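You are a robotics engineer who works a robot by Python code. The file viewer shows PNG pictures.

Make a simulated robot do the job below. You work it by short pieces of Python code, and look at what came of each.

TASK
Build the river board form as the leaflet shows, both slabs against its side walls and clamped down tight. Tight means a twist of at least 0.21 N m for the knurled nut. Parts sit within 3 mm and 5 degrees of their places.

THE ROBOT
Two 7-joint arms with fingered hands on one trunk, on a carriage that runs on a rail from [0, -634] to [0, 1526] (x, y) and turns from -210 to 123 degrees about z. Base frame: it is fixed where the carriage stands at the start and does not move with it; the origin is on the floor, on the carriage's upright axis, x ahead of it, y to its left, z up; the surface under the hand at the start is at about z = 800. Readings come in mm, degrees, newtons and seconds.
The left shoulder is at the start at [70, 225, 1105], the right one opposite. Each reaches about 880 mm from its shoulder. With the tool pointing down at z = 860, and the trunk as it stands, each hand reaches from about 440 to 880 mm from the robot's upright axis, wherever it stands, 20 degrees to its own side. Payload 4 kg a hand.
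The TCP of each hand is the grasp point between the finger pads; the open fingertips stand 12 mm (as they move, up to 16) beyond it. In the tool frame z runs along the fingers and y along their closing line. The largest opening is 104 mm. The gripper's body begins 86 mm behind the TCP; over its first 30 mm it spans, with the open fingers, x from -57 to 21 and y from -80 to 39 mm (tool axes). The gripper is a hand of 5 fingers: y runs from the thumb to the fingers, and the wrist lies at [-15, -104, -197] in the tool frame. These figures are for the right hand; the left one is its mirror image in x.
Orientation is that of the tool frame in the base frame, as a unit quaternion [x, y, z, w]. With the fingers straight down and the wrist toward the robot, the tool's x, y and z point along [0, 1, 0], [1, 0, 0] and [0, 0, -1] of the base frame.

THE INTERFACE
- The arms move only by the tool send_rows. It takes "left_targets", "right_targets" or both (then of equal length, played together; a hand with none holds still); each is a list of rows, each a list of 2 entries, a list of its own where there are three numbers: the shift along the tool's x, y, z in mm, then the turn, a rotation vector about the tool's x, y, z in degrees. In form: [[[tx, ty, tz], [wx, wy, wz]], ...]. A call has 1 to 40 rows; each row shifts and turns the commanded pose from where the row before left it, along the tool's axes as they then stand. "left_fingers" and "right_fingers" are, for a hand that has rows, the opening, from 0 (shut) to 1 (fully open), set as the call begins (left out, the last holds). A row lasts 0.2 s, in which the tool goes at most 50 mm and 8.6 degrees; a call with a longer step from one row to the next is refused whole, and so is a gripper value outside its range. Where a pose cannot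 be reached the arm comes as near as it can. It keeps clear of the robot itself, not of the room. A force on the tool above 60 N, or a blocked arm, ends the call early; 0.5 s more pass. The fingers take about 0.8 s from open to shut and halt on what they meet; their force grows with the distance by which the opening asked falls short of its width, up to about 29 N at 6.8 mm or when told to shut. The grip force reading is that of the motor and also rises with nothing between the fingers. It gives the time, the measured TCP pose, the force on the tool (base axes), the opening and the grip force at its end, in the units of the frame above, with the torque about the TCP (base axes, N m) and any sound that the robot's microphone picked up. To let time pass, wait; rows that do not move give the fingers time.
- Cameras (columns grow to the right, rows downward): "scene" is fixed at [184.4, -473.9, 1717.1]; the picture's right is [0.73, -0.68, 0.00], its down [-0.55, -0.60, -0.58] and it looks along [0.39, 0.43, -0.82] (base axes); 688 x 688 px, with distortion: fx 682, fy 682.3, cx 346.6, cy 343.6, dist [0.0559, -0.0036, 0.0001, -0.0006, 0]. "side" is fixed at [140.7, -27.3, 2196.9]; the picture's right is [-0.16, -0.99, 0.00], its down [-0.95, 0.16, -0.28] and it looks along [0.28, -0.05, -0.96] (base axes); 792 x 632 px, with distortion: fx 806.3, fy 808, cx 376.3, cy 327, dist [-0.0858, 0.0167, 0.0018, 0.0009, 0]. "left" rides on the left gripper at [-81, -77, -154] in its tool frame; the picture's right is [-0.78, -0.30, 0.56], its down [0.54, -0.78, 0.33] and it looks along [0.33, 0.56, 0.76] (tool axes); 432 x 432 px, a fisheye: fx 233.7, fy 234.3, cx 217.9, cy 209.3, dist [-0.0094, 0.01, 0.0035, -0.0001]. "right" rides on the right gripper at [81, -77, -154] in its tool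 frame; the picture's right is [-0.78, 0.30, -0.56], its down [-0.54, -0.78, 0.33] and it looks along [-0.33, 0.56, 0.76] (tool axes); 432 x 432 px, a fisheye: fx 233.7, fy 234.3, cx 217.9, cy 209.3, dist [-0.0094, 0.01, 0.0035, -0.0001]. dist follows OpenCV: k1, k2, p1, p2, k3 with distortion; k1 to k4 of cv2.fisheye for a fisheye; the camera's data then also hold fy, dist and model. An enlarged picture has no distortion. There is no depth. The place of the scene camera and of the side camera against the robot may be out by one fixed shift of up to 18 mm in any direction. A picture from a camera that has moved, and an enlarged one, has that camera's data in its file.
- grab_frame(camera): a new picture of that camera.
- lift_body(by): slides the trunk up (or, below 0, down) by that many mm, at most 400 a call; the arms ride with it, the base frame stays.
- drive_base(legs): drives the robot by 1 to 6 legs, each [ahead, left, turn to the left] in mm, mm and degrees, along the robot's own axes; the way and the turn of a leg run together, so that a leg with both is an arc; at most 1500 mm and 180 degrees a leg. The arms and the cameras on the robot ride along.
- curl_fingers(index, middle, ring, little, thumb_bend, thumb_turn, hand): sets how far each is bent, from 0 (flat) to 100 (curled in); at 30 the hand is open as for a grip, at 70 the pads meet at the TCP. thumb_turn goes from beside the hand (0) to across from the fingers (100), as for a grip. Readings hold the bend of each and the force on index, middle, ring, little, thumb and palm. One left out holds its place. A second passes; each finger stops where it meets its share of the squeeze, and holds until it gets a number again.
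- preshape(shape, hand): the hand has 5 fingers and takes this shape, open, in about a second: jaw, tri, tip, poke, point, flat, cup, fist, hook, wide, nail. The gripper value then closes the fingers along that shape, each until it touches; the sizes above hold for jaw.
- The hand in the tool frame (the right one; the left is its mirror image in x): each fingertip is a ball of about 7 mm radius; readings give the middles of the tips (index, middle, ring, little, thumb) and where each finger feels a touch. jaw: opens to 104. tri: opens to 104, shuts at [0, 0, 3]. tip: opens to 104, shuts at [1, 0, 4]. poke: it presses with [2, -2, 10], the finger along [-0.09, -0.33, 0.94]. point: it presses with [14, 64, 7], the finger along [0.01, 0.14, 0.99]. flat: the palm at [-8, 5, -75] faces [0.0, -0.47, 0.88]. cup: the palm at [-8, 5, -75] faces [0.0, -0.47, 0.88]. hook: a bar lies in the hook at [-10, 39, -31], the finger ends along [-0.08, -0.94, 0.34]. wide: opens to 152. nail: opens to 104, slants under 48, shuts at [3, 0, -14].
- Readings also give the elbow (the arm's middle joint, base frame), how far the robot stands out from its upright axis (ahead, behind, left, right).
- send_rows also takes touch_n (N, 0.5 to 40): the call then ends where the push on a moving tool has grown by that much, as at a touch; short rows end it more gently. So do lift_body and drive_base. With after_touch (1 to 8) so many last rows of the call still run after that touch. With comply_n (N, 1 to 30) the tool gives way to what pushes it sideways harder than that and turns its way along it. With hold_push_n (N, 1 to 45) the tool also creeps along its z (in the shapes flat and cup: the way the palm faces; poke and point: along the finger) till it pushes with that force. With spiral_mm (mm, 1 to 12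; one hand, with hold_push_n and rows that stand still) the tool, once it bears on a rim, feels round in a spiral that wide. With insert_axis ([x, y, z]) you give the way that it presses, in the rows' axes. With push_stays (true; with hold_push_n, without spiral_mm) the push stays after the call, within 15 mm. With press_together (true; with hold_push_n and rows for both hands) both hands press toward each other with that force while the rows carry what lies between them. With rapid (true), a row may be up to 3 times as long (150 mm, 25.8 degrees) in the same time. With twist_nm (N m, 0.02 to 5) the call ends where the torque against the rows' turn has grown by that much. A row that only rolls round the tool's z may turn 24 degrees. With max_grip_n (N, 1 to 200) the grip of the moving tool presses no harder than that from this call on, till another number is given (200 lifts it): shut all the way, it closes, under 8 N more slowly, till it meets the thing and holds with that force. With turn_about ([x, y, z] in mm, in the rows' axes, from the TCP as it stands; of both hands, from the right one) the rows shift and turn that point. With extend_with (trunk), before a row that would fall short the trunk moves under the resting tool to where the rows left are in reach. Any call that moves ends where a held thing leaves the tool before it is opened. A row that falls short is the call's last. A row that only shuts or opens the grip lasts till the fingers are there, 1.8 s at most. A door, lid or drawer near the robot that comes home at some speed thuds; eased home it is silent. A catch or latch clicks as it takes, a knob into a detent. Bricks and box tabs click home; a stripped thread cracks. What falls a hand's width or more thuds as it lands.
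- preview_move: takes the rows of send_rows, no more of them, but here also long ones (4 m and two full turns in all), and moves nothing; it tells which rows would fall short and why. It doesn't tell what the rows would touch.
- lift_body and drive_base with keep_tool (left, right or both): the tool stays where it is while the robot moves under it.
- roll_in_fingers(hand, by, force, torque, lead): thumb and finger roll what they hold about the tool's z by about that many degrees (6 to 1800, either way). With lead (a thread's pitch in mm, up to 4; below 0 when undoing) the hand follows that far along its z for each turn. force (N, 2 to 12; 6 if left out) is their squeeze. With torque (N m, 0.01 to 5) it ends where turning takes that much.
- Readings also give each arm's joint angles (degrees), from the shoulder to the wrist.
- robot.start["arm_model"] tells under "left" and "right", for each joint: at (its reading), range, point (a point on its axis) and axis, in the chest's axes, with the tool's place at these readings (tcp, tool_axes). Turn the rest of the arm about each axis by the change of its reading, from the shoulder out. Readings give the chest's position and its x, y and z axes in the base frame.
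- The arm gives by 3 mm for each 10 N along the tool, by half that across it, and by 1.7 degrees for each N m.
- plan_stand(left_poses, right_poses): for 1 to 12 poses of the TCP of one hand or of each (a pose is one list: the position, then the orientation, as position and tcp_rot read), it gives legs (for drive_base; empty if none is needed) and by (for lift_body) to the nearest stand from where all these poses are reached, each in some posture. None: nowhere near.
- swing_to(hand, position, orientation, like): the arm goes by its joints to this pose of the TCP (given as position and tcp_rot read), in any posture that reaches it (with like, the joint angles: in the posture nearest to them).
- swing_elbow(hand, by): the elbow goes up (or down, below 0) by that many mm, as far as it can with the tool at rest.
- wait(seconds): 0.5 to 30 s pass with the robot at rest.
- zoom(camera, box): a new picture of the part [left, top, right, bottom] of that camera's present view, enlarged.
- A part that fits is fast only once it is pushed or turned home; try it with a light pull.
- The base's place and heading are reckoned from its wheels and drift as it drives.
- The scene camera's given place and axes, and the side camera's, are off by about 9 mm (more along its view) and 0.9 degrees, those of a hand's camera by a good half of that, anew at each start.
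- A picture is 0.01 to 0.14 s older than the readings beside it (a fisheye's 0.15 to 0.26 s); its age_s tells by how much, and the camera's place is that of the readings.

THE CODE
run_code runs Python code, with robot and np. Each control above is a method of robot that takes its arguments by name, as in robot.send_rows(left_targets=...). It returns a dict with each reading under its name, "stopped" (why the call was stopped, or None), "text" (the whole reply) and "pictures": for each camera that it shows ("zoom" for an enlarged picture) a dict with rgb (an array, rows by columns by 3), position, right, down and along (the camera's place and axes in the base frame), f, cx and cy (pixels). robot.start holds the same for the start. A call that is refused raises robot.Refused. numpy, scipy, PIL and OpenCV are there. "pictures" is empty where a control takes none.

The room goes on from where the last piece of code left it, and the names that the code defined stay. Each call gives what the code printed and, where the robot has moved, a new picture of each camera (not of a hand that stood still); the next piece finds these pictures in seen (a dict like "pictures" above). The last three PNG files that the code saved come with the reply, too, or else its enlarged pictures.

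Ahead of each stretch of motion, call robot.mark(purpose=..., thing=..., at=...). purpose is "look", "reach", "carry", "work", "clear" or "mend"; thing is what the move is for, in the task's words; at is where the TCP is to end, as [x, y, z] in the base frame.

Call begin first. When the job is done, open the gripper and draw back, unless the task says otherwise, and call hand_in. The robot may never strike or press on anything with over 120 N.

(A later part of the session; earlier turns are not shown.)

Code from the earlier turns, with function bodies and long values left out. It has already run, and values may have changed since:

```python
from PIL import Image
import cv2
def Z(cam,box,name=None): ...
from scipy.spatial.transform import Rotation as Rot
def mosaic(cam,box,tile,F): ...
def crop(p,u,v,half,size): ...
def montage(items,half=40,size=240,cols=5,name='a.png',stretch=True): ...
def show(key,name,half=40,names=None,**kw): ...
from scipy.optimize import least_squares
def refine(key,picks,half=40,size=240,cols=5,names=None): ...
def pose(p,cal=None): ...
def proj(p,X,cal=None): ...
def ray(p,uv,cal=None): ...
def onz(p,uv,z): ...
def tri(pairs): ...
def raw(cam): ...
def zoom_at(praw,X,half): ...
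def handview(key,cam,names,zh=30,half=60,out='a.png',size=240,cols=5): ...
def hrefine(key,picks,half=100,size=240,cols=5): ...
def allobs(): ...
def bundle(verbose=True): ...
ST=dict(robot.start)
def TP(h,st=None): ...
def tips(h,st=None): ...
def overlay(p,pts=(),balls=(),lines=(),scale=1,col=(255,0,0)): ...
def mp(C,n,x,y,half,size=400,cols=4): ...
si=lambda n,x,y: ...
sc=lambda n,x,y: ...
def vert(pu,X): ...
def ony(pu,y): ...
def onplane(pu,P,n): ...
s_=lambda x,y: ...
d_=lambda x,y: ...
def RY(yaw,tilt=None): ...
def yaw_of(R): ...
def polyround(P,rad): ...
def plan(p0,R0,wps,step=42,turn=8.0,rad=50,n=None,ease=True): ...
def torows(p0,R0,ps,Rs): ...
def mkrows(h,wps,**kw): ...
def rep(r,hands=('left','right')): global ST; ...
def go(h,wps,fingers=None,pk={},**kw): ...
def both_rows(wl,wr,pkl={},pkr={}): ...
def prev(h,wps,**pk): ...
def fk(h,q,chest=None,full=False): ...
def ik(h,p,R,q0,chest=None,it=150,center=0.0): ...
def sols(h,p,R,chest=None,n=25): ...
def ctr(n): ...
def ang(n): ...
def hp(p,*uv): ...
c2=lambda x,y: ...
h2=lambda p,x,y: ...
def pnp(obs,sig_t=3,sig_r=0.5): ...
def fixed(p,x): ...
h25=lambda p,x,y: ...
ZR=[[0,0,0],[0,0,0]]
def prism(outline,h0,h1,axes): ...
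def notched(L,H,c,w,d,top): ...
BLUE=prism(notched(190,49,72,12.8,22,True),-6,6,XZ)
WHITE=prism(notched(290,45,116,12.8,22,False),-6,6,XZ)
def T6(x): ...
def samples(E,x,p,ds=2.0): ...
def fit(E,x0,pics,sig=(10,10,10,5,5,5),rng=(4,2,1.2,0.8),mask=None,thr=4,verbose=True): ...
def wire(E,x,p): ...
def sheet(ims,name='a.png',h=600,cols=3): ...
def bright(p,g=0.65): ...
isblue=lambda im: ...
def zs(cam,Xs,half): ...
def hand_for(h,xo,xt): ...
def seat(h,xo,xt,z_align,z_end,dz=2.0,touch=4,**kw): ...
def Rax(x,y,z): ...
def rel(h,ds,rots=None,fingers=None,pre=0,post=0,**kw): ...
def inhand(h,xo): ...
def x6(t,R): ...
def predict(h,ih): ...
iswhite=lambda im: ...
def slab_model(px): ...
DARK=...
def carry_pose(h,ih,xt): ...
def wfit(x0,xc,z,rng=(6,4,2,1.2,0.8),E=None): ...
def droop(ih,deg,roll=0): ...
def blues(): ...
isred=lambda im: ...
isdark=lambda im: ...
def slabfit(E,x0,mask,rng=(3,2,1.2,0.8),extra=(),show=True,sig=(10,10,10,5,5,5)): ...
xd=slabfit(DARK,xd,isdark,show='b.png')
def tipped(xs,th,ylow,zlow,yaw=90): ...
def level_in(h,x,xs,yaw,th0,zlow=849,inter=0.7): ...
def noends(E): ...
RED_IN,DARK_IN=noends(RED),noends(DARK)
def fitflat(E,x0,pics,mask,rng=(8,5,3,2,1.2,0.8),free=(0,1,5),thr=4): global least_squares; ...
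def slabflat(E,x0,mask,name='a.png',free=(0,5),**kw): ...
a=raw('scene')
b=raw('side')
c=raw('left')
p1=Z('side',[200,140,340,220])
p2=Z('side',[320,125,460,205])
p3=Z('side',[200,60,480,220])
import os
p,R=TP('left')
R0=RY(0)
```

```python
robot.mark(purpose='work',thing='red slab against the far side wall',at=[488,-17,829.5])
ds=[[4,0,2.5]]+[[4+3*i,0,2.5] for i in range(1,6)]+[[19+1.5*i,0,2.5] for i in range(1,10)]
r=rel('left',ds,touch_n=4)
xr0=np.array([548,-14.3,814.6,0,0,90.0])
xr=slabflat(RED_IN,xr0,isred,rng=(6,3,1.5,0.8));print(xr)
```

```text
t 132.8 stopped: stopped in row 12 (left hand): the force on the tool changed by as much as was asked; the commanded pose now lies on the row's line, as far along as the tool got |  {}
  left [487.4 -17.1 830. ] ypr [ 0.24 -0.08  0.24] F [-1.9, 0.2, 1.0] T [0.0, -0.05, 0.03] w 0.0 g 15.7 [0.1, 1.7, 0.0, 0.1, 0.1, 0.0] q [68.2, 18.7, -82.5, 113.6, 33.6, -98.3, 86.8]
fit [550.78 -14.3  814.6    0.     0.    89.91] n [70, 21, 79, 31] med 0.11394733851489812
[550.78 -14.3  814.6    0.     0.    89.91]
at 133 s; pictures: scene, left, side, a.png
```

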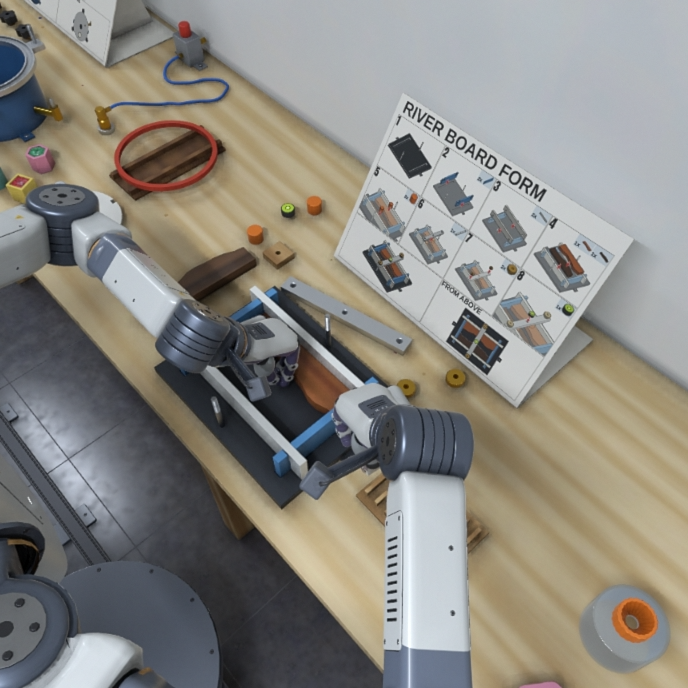

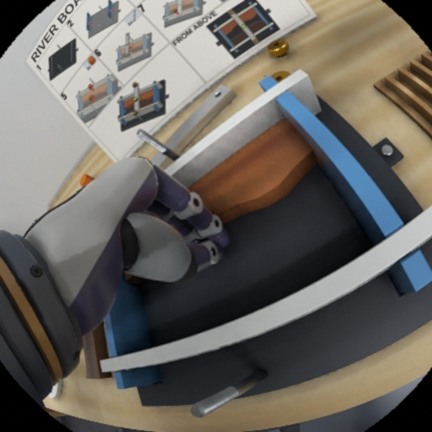

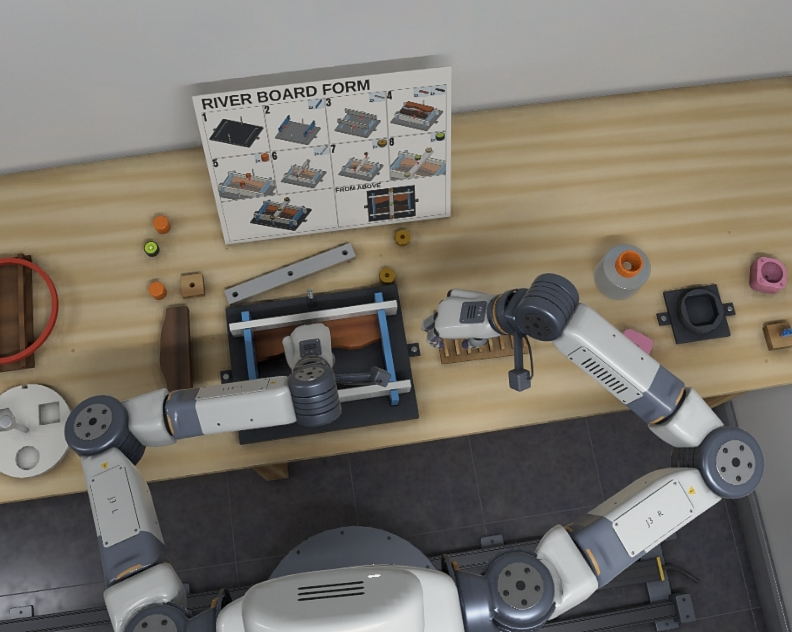

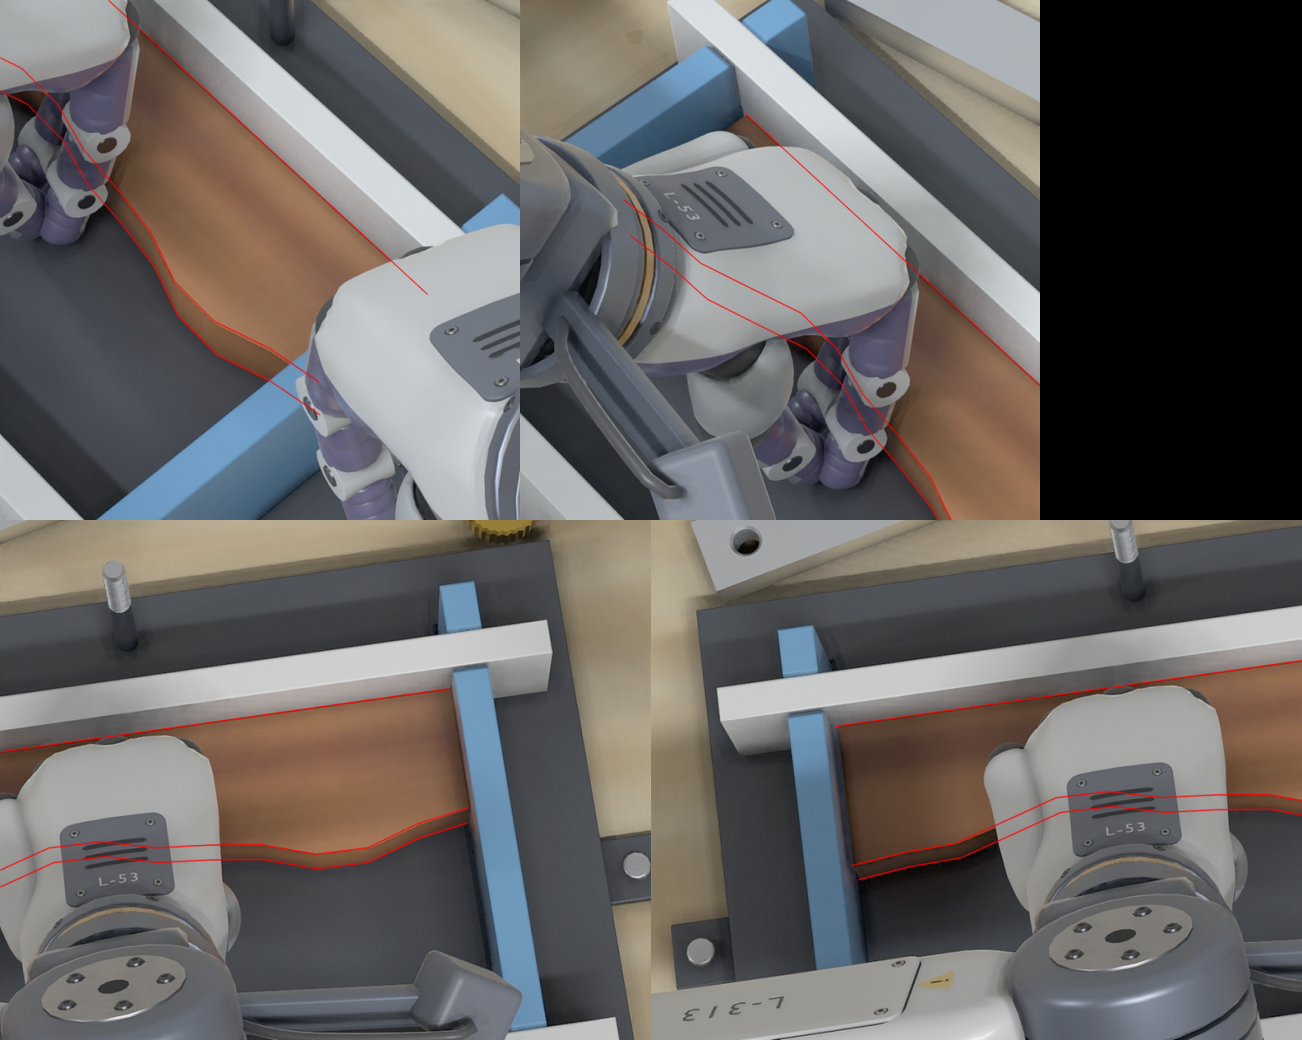

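```python
def circ(c,r,n=48):
    t=np.linspace(0,2*np.pi,n);return np.array(c,float)+r*np.c_[np.cos(t),np.sin(t),0*t]
P=[[658,230,815],[762,252,815]]
pics=zs('scene',P,45)+zs('side',P,45)
L=[circ([657.9,257.9,825],15),circ([657.9,257.9,800.6],15),circ([785,241.4,825],15),circ([785,241.4,800.6],15),circ([739.2,262.5,823],12)]
sheet([overlay(bright(p),lines=L) for p in pics],cols=2,h=540)
```

```text
at 133 s; pictures: a.png
```

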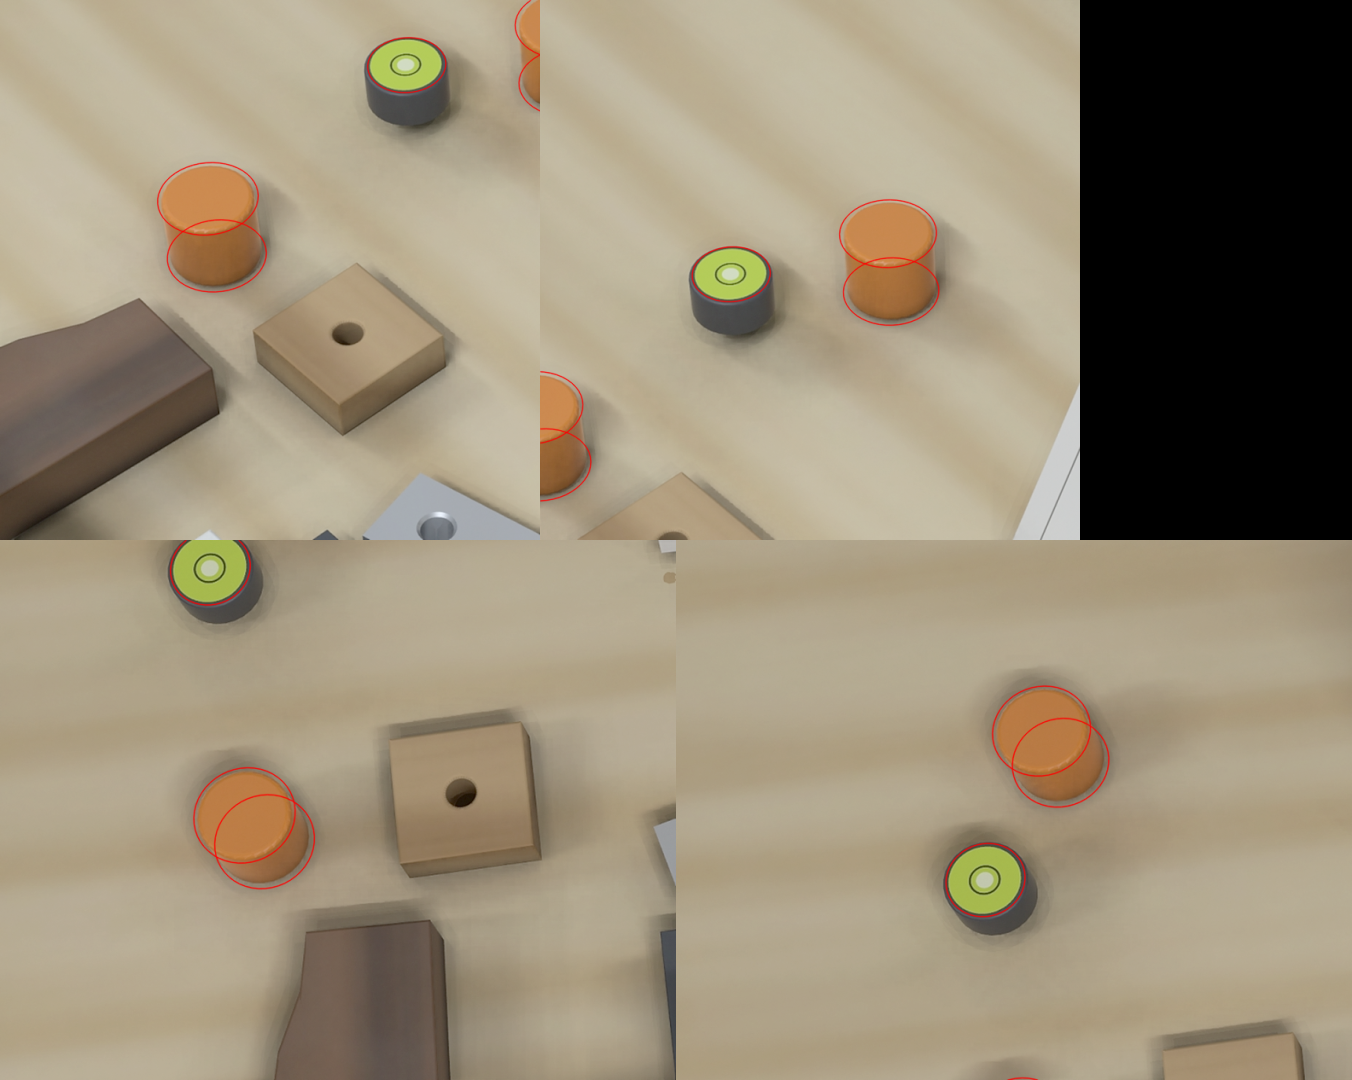

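```python
def ZC(cam,box):
    p=dict(Z(cam,box));p['cam']=cam;return p
q5=ZC('side',[212,186,282,236]);q6=ZC('side',[272,178,338,226]);q8=ZC('side',[385,160,450,215]);qf=ZC('side',[245,210,320,258]);qa=ZC('side',[360,200,425,250])
print([q['rgb'].shape for q in (q5,q6,q8)])
sheet([q5['rgb'],q6['rgb'],q8['rgb'],qf['rgb']],cols=2,h=600,name='a.png')
```

```text
[(632, 792, 3), (632, 792, 3), (632, 792, 3)]
at 133 s; pictures: a.png
```

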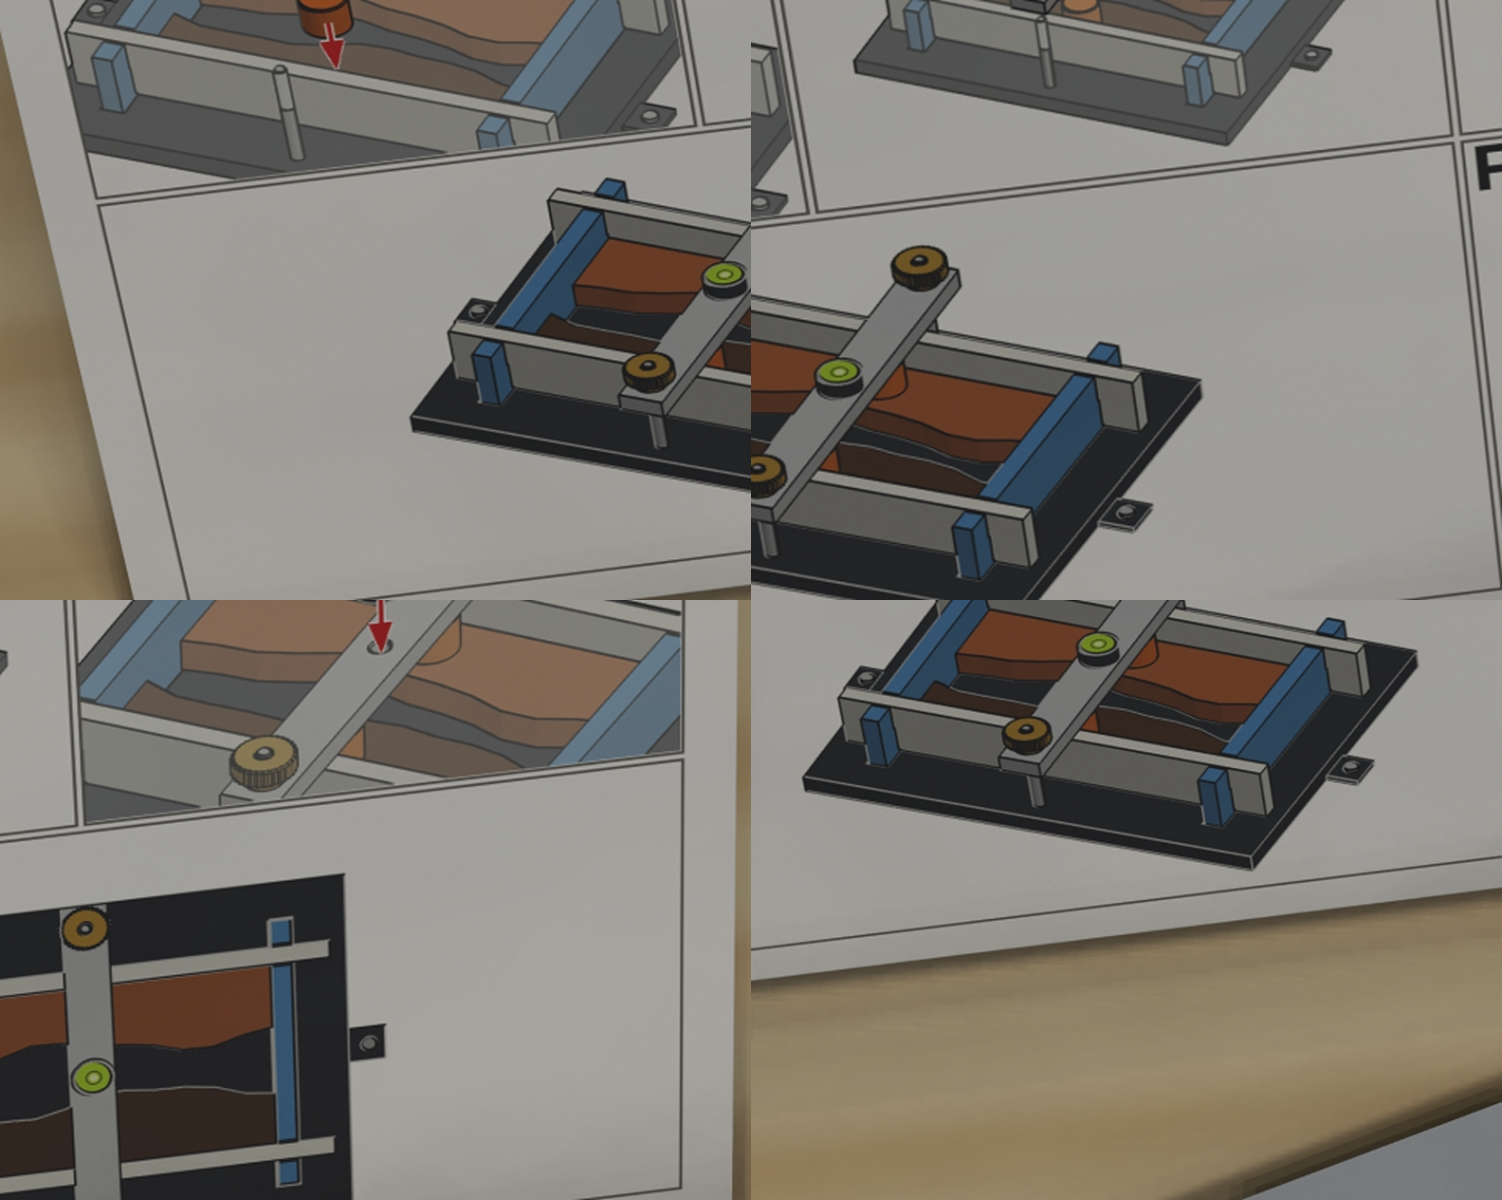

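```python
q5=ZC('side',[214,154,282,208]);q6=ZC('side',[274,148,338,199]);q8=ZC('side',[386,138,450,189]);qf=ZC('side',[244,190,320,250]);q7=ZC('side',[328,142,392,193])
def grid(im,s=2,st=50):
    im=cv2.resize(im,None,fx=s,fy=s,interpolation=cv2.INTER_CUBIC)
    return im
Image.fromarray(grid(bright(q5)['rgb'])).save('a.png')
Image.fromarray(grid(bright(q6)['rgb'])).save('b.png')
Image.fromarray(grid(bright(q8)['rgb'])).save('c.png')
```

```text
at 133 s; pictures: a.png, b.png, c.png
```

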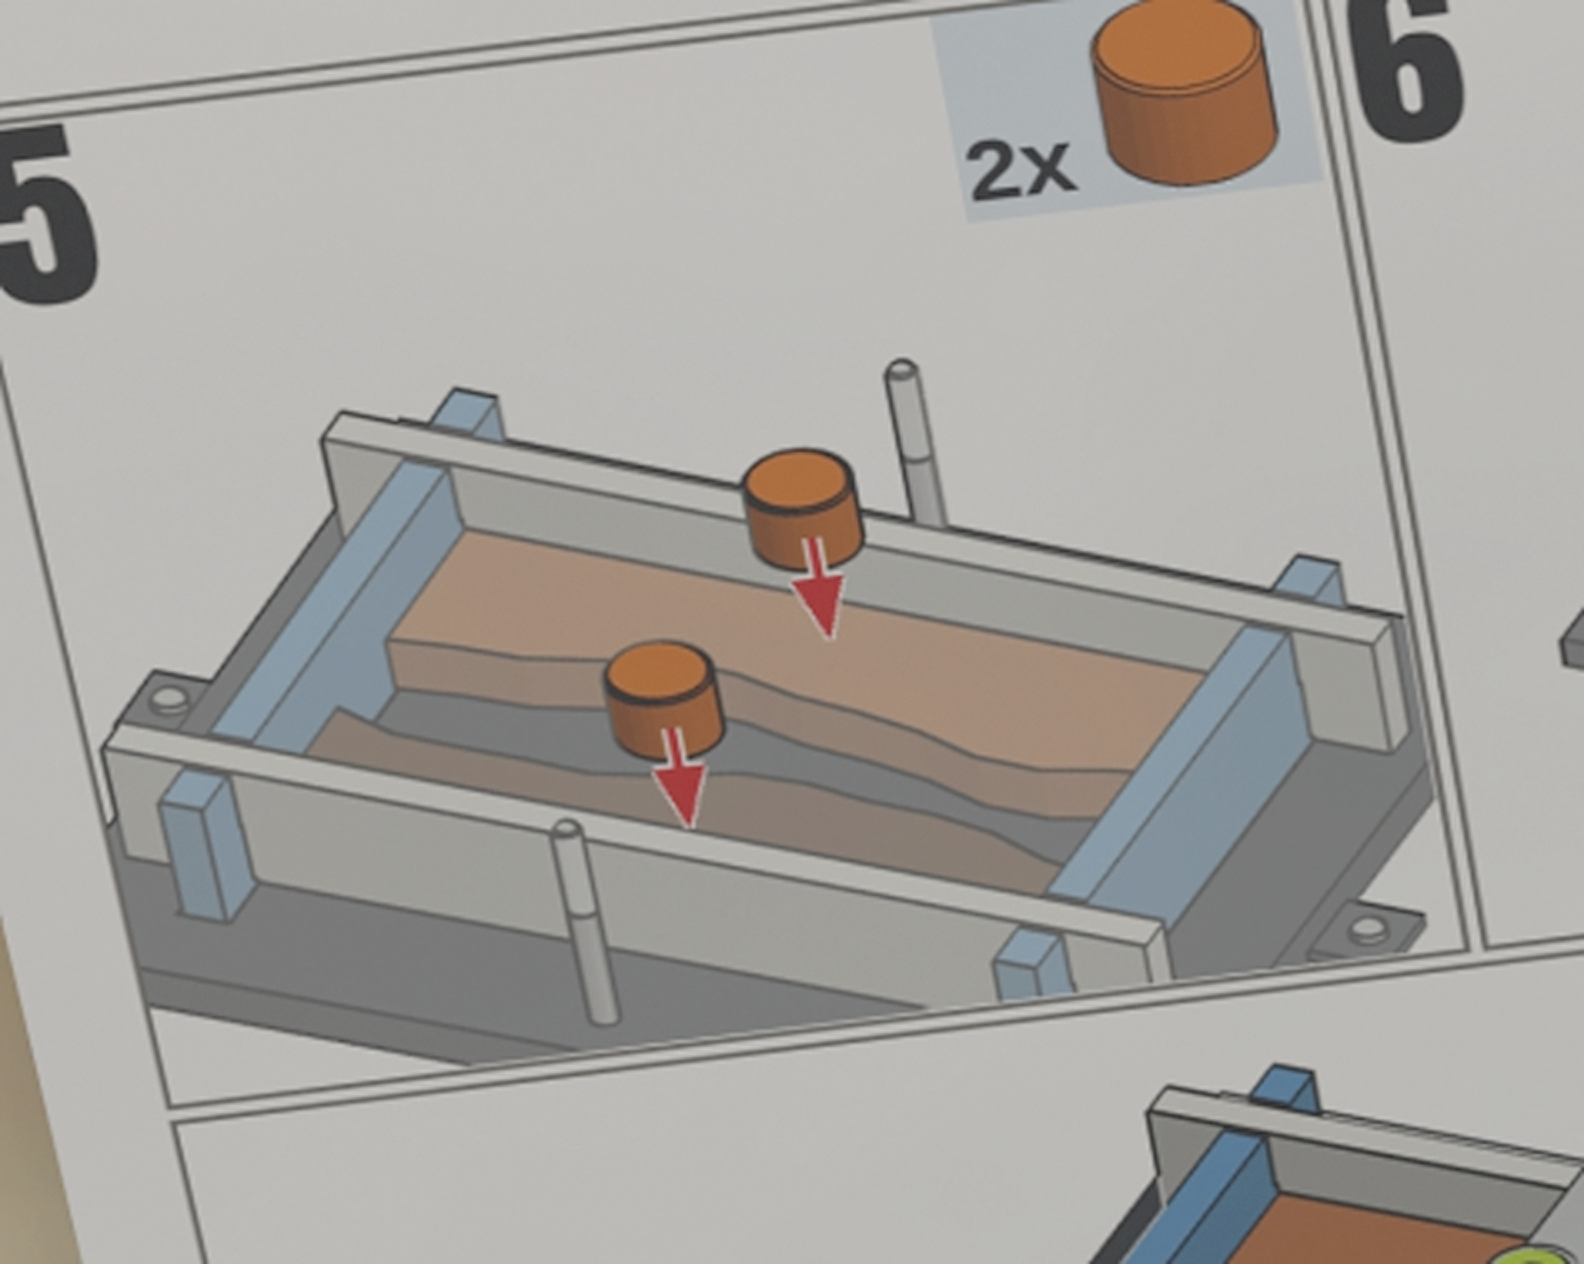

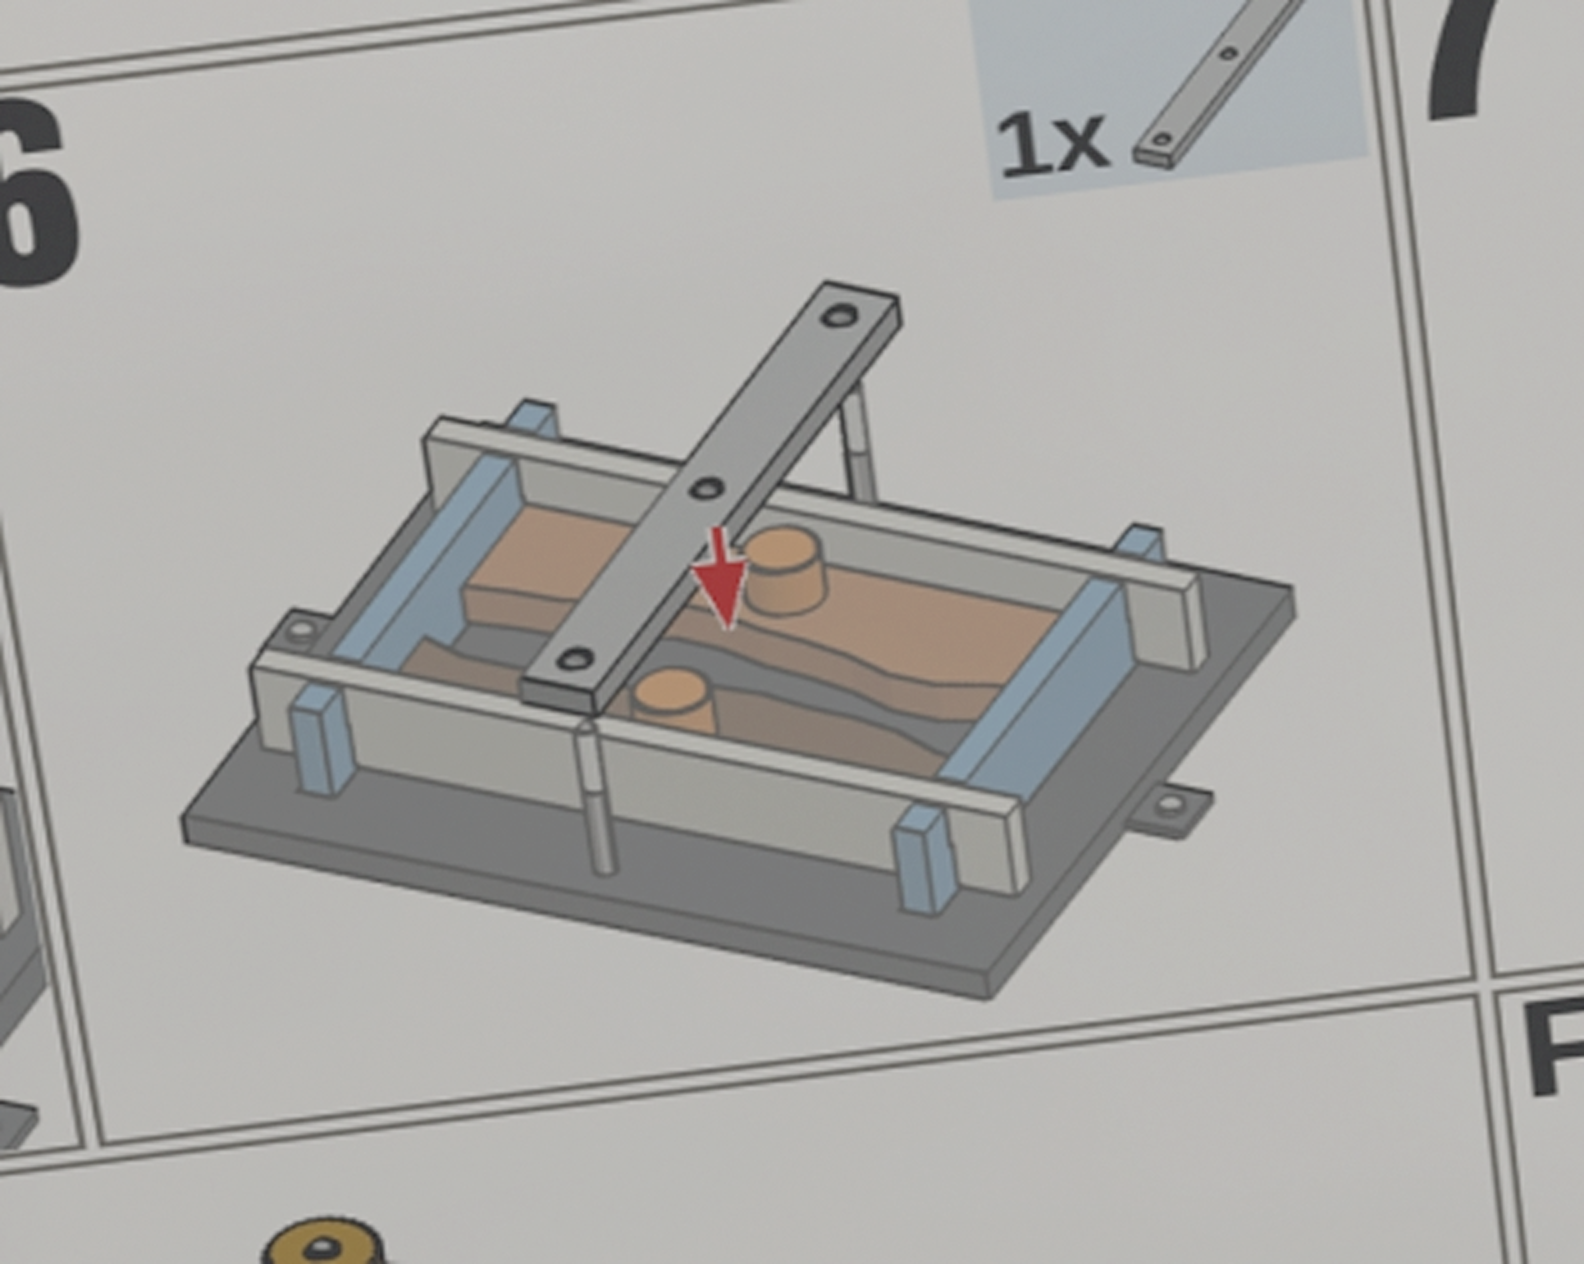

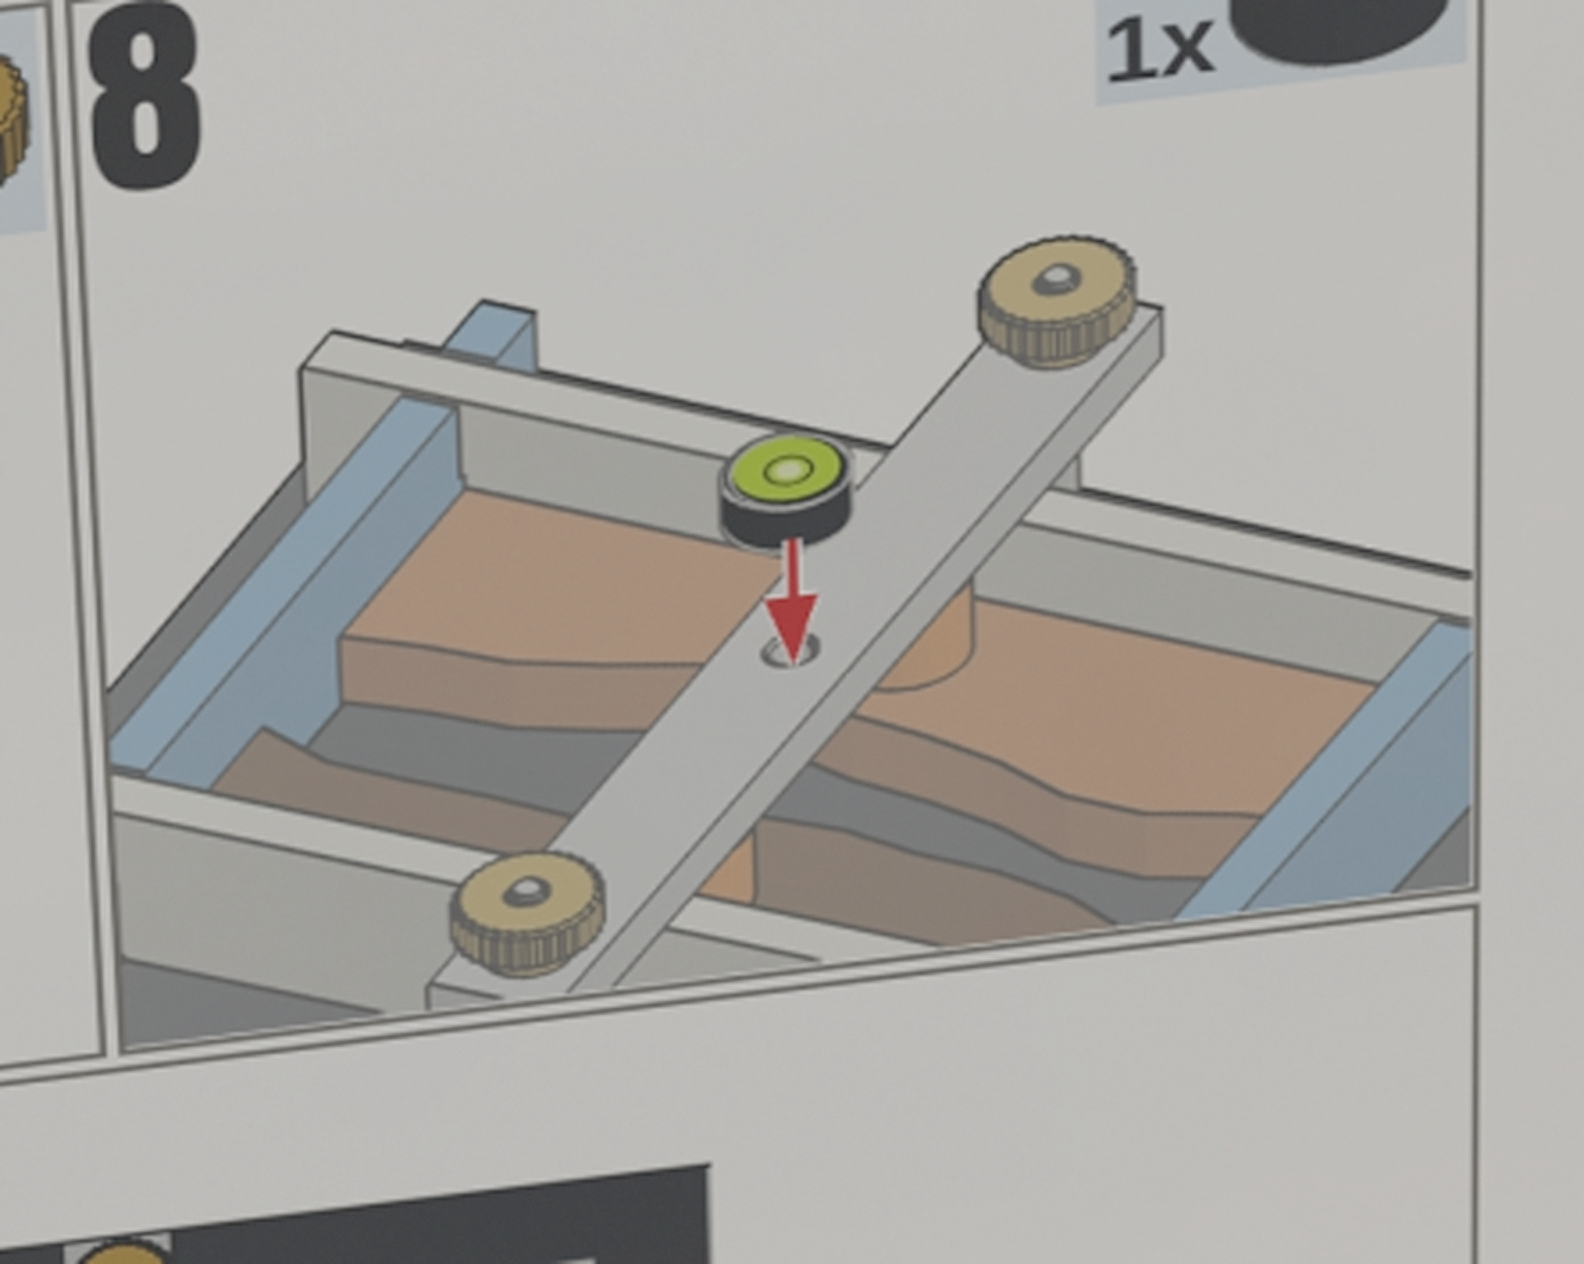

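```python
W=np.array([e[0] for e in WHITE]);print(W.min(0),W.max(0));W=np.array([e[0] for e in BLUE]);print(W.min(0),W.max(0))
Lw=np.ptp(np.array([e[0] for e in WHITE])[:,0]);yl,yr=-14.05+Lw/2,-14.05-Lw/2
xn0,xn1,xf0,xf1=409.05,421.05,550.3,562.3
def dlt(X,U):
    X=np.array(X,float)-[485,-14,840];U=np.array(U,float)
    A=[];b=[]
    for x,u in zip(X,U):
        A+= [[*x,1,0,0,0,0,*(-u[0]*x)],[0,0,0,0,*x,1,*(-u[1]*x)]];b+=list(u)
    m=np.linalg.lstsq(np.array(A),np.array(b),rcond=None)[0];Pm=np.r_[m,1].reshape(3,4)
    def f(x):
        x=np.atleast_2d(np.array(x,float))-[485,-14,840];v=np.c_[x,np.ones(len(x))]@Pm.T;return v[:,:2]/v[:,2:]
    print('res',np.round(f(X+[485,-14,840])-U,1).tolist());return f
X6=[(378.9,-14.06,894.5),(378.9,-14.06,814.6),(363.2,141,814.6),(363.2,-169.1,814.6),(606,-169.1,814.6),(xf0,yl,860),(xf1,yl,860),(xf0,yr,860),(xf1,yr,860),(xn0,yl,860),(xn1,yl,860),(xn0,yr,860),(xn1,yr,860),(xf0,95.5,834.6),(363.2,141,800.6),(363.2,-169.1,800.6)]
U6=[(585,727),(606,868),(181,818),(985,971),(1291,588),(425,437),(441,418),(1183,590),(1197,572),(250,665),(265,647),(1004,816),(1020,798),(524,504),(186,843),(989,999)]
f6=dlt(X6,U6)
for nm,u in(('far',(782,548)),('near',(671,690))):
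    s=least_squares(lambda v:f6([v[0],-14.05,v[1]])[0]-u,[485,860]);s2=least_squares(lambda v:f6([v[0],v[1],860.3])[0]-u,[485,-14]);print(nm,s.x,s2.x)
for nm,u in(('holeN',(575,658)),('holeM',(706,488)),('holeF',(839,316))):
    print(nm,least_squares(lambda v:f6([v[0],-14.05,v[1]])[0]-u,[485,900]).x)
X5=[(378.9,-14.06,894.5),(378.9,-14.06,814.6),(590.3,-14.1,894.5),(xf0,yl,860),(xf1,yl,860),(xf0,yr,860),(xf1,yr,860),(xn0,yl,860),(xn1,yl,860),(xn0,yr,860),(xn1,yr,860),(xf0,95.5,834.6)]
U5=[(567,828),(606,1017),(901,369),(322,438),(342,412),(1372,643),(1391,620),(102,747),(122,723),(1145,946),(1166,921),(465,529)]
f5=dlt(X5,U5)
for nm,u in(('far',(797,478)),('near',(659,670)),('tipF',(830,640)),('tipN',(691,830))):
    print(nm,least_squares(lambda v:f5([v[0],-14.05,v[1]])[0]-u,[485,860]).x)
```

```text
[-145.   -6.    0.] [145.   6.  45.]
[-95.  -6.   0.] [95.  6. 49.]
res [[-0.8, 0.3], [-0.3, 2.6], [0.3, -1.2], [0.1, 1.7], [-0.3, 0.7], [-0.3, 0.4], [-1.4, -0.3], [-0.5, 0.7], [0.7, -0.5], [0.8, 1.4], [0.5, 0.1], [0.8, -0.9], [-0.2, -1.8], [1.6, -1.1], [-0.8, -0.9], [-0.3, -1.5]]
far [530.62 859.15] [529.54 -14.69]
near [441.62 859.67] [441.03 -14.4 ]
holeN [379.72 932.26]
holeM [485.47 932.3 ]
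holeF [591.43 932.07]
res [[-0.6, 1.1], [-0.7, 1.0], [0.4, -0.5], [-0.0, 0.8], [-1.2, 0.3], [-0.4, 2.0], [0.0, -0.8], [1.2, 0.4], [-0.4, -1.5], [1.4, -0.8], [-0.7, -1.1], [1.0, -0.9]]
far [528.28 905.32]
near [441.17 904.68]
tipF [530.25 838.24]
tipN [441.56 838.25]
at 133 s; pictures: none, as the robot has not moved
```

```python
SPN=np.array([441.0,-14.05]);SPF=np.array([529.9,-14.05])
xd=slabflat(DARK,xd,isdark,free=(0,1,5),rng=(2,1.2,0.8)) if False else xd
td,Rd=T6(xd);gp=td+Rd.apply([-38,19.3,0]);print(xd,gp)
pl,Rl=TP('left');pr_,Rr=TP('right')
wl=[(pl+[-5,0,4],Rl),([483,-17,905],Rl),([600,190,915],RY(-60)),([657.9,257.9,900],RY(-90)),([657.9,257.9,850],RY(-90))]
wr=[([470,150,950],RY(85)),([gp[0],gp[1],900],RY(87.48)),([gp[0],gp[1],850],RY(87.48))]
rl=mkrows('left',wl,rad=35);rr=mkrows('right',wr,rad=50)
print(len(rl),len(rr))
d=5;rr=[ZR]*d+rr
n=max(len(rl),len(rr));rl=rl+[ZR]*(n-len(rl));rr=rr+[ZR]*(n-len(rr))
print(robot.preview_move(left_targets=rl,right_targets=rr)['text'])
def track(h,rows):
    p,R=TP(h);out=[]
    for t,w in rows:
        p=p+R.apply(t);R=R*Rot.from_rotvec(np.radians(w));out.append((p,R))
    return out
def body(h,p,R,q):
    s=1 if h=='right' else -1
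    P,Rt,pts,axs=fk(h,q,None,True)
    B=[(p+R.apply([s*81,-77,-154]),28),(p+R.apply([-s*15,-104,-197]),50),(p+R.apply([-s*17,0,-100]),48),(p+R.apply([-s*17,-45,-140]),45),(p+R.apply([0,0,-25]),45)]
    for a in np.linspace(0,1,6): B.append((pts[3]*(1-a)+pts[5]*a,48))
    return B
def clearance(rl,rr):
    ql=np.array(ST['left_joint angles'],float);qr=np.array(ST['right_joint angles'],float);o=[]
    for (p,R),(p2,R2) in zip(track('left',rl),track('right',rr)):
        ql,_=ik('left',p,R,ql);qr,_=ik('right',p2,R2,qr)
        o.append(min(np.linalg.norm(a-b)-ra-rb for a,ra in body('left',p,R,ql) for b,rb in body('right',p2,R2,qr)))
    print('clear',np.round(o),'\n',ql.round(),qr.round())
clearance(rl,rr)
```

```text
[510.01 212.36 800.     0.28  -0.13  -2.52] [472.9  233.32 800.  ]
17 15
every row is in reach
left fingertips at the last pose, as now bent (base frame): [[649.0, 256.0, 846.0], [667.0, 258.0, 848.0], [683.0, 262.0, 915.0], [695.0, 264.0, 921.0], [657.0, 261.0, 848.0]]
right fingertips at the last pose, as now bent (base frame): [[465.0, 253.0, 844.0], [482.0, 252.0, 844.0], [497.0, 224.0, 903.0], [508.0, 223.0, 910.0], [471.0, 211.0, 845.0]]
clear [ 66.  73.  85. 110. 145. 170. 181. 180. 180. 180. 170. 166. 157. 146. 136. 117.  86.  65.  65.  69.] 
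 [ 75.  33. -65.  46. 106. -86. -81.] [ 77.  -4. -84.  75.  82. -57. -11.]
at 133 s; pictures: scene, side
```

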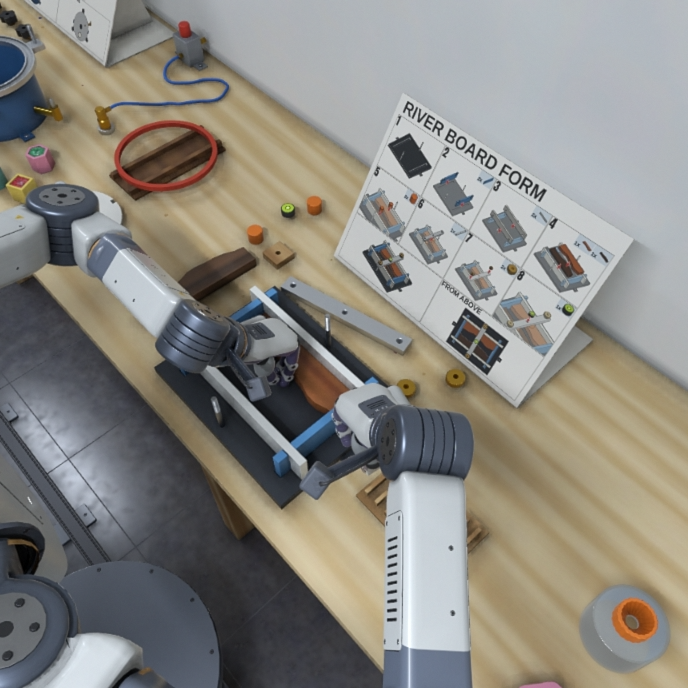

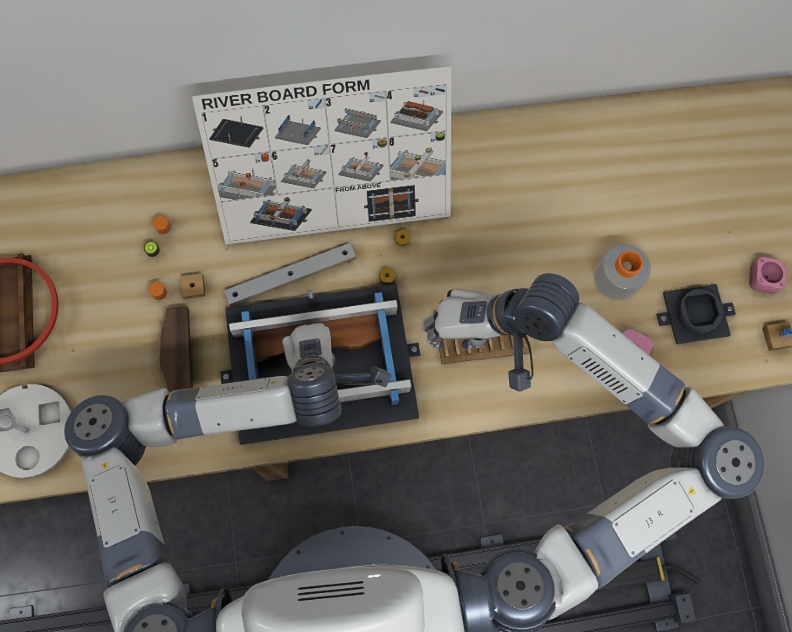

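```python
rr=[ZR]*3+mkrows('right',wr,rad=50);rl=mkrows('left',wl,rad=35,n=18)
clearance(rl,rr)
robot.mark(purpose='reach',thing='dark slab (right hand) and first spacer (left hand)',at=[gp[0],gp[1],816])
r=rep(robot.send_rows(left_targets=rl,right_targets=rr,right_fingers=0.51))
print(tips('left'),tips('right'))
```

```text
clear [66. 72. 82. 93. 98. 93. 89. 85. 81. 79. 73. 67. 63. 60. 61. 69. 69. 69.] 
 [ 75.  33. -65.  46. 106. -87. -81.] [ 77.  -4. -84.  75.  82. -57. -11.]
t 136.8 stopped: None |  {}
  left [658.2 258.9 847.2] ypr [-90.34   0.23  -0.11] F [0.8, 0.2, 0.9] T [0.01, -0.02, 0.04] w 0.0 g 16.2 [0.0, 0.0, 0.0, 0.1, 0.0, 0.1] q [73.5, 32.8, -62.1, 45.5, 103.8, -87.7, -81.4]
  right [472.5 230.  847.2] ypr [87.36  0.23  0.01] F [0.0, -0.3, -0.1] T [0.0, -0.05, -0.02] w 50.5 g 0.1 [0.0, 0.1, 0.0, 0.1, 0.0, 0.1] q [78.2, -3.4, -86.5, 75.6, 84.2, -54.7, -10.8]
[[648.97 257.05 843.24]
 [666.9  259.64 844.96]
 [684.08 262.68 912.69]
 [695.52 264.22 917.94]
 [657.01 261.7  844.7 ]] [[465.62 263.65 843.43]
 [483.19 262.44 842.86]
 [497.15 221.36 901.9 ]
 [507.96 220.87 908.86]
 [470.72 195.85 844.7 ]]
at 137 s; pictures: scene, right, left, side
```

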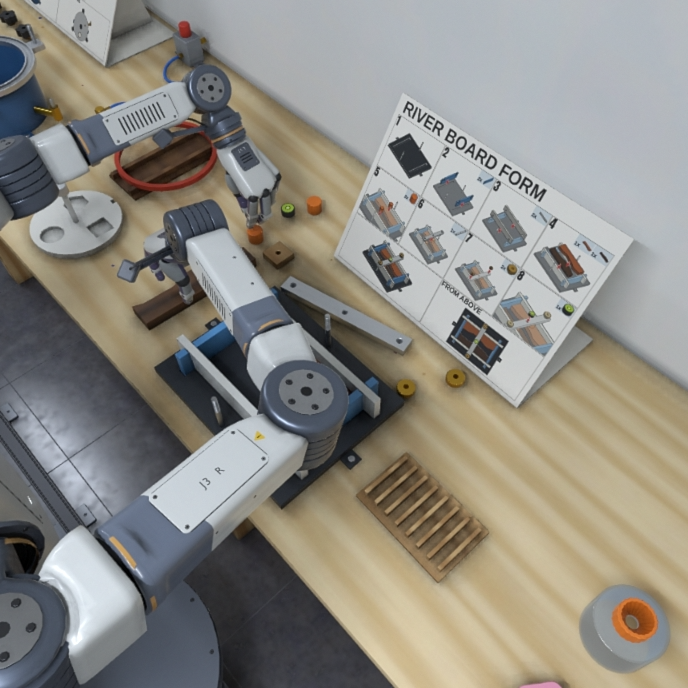

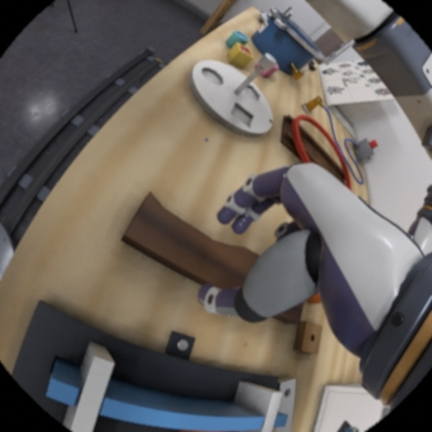

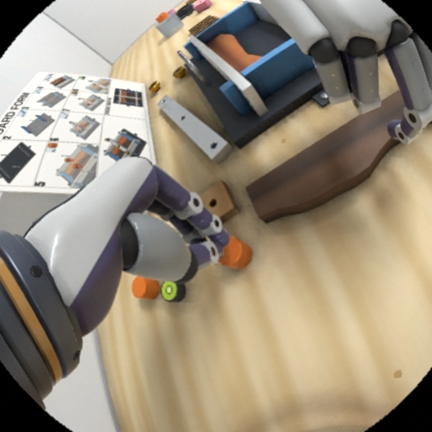

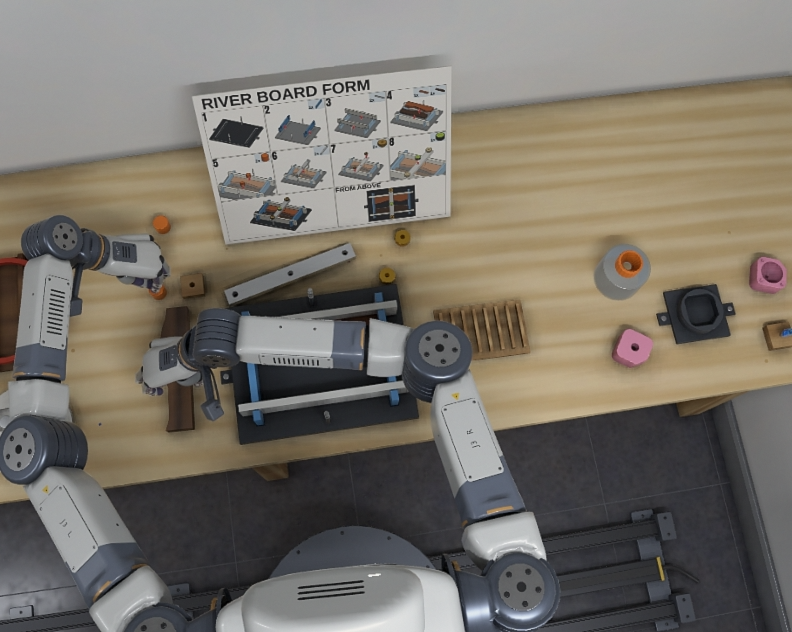

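```python
P=[[473,232,830],[658,258,830]]
pics=zs('scene',P,40)+zs('side',P,40)
B=[(t,7) for h in('left','right') for t in tips(h)[[0,1,4]]]
sheet([overlay(bright(p),balls=B,lines=[circ([657.9,257.9,825.6],14)]+wire(DARK,xd,p)) for p in pics],cols=2,h=540)
```

```text
at 137 s; pictures: a.png
```

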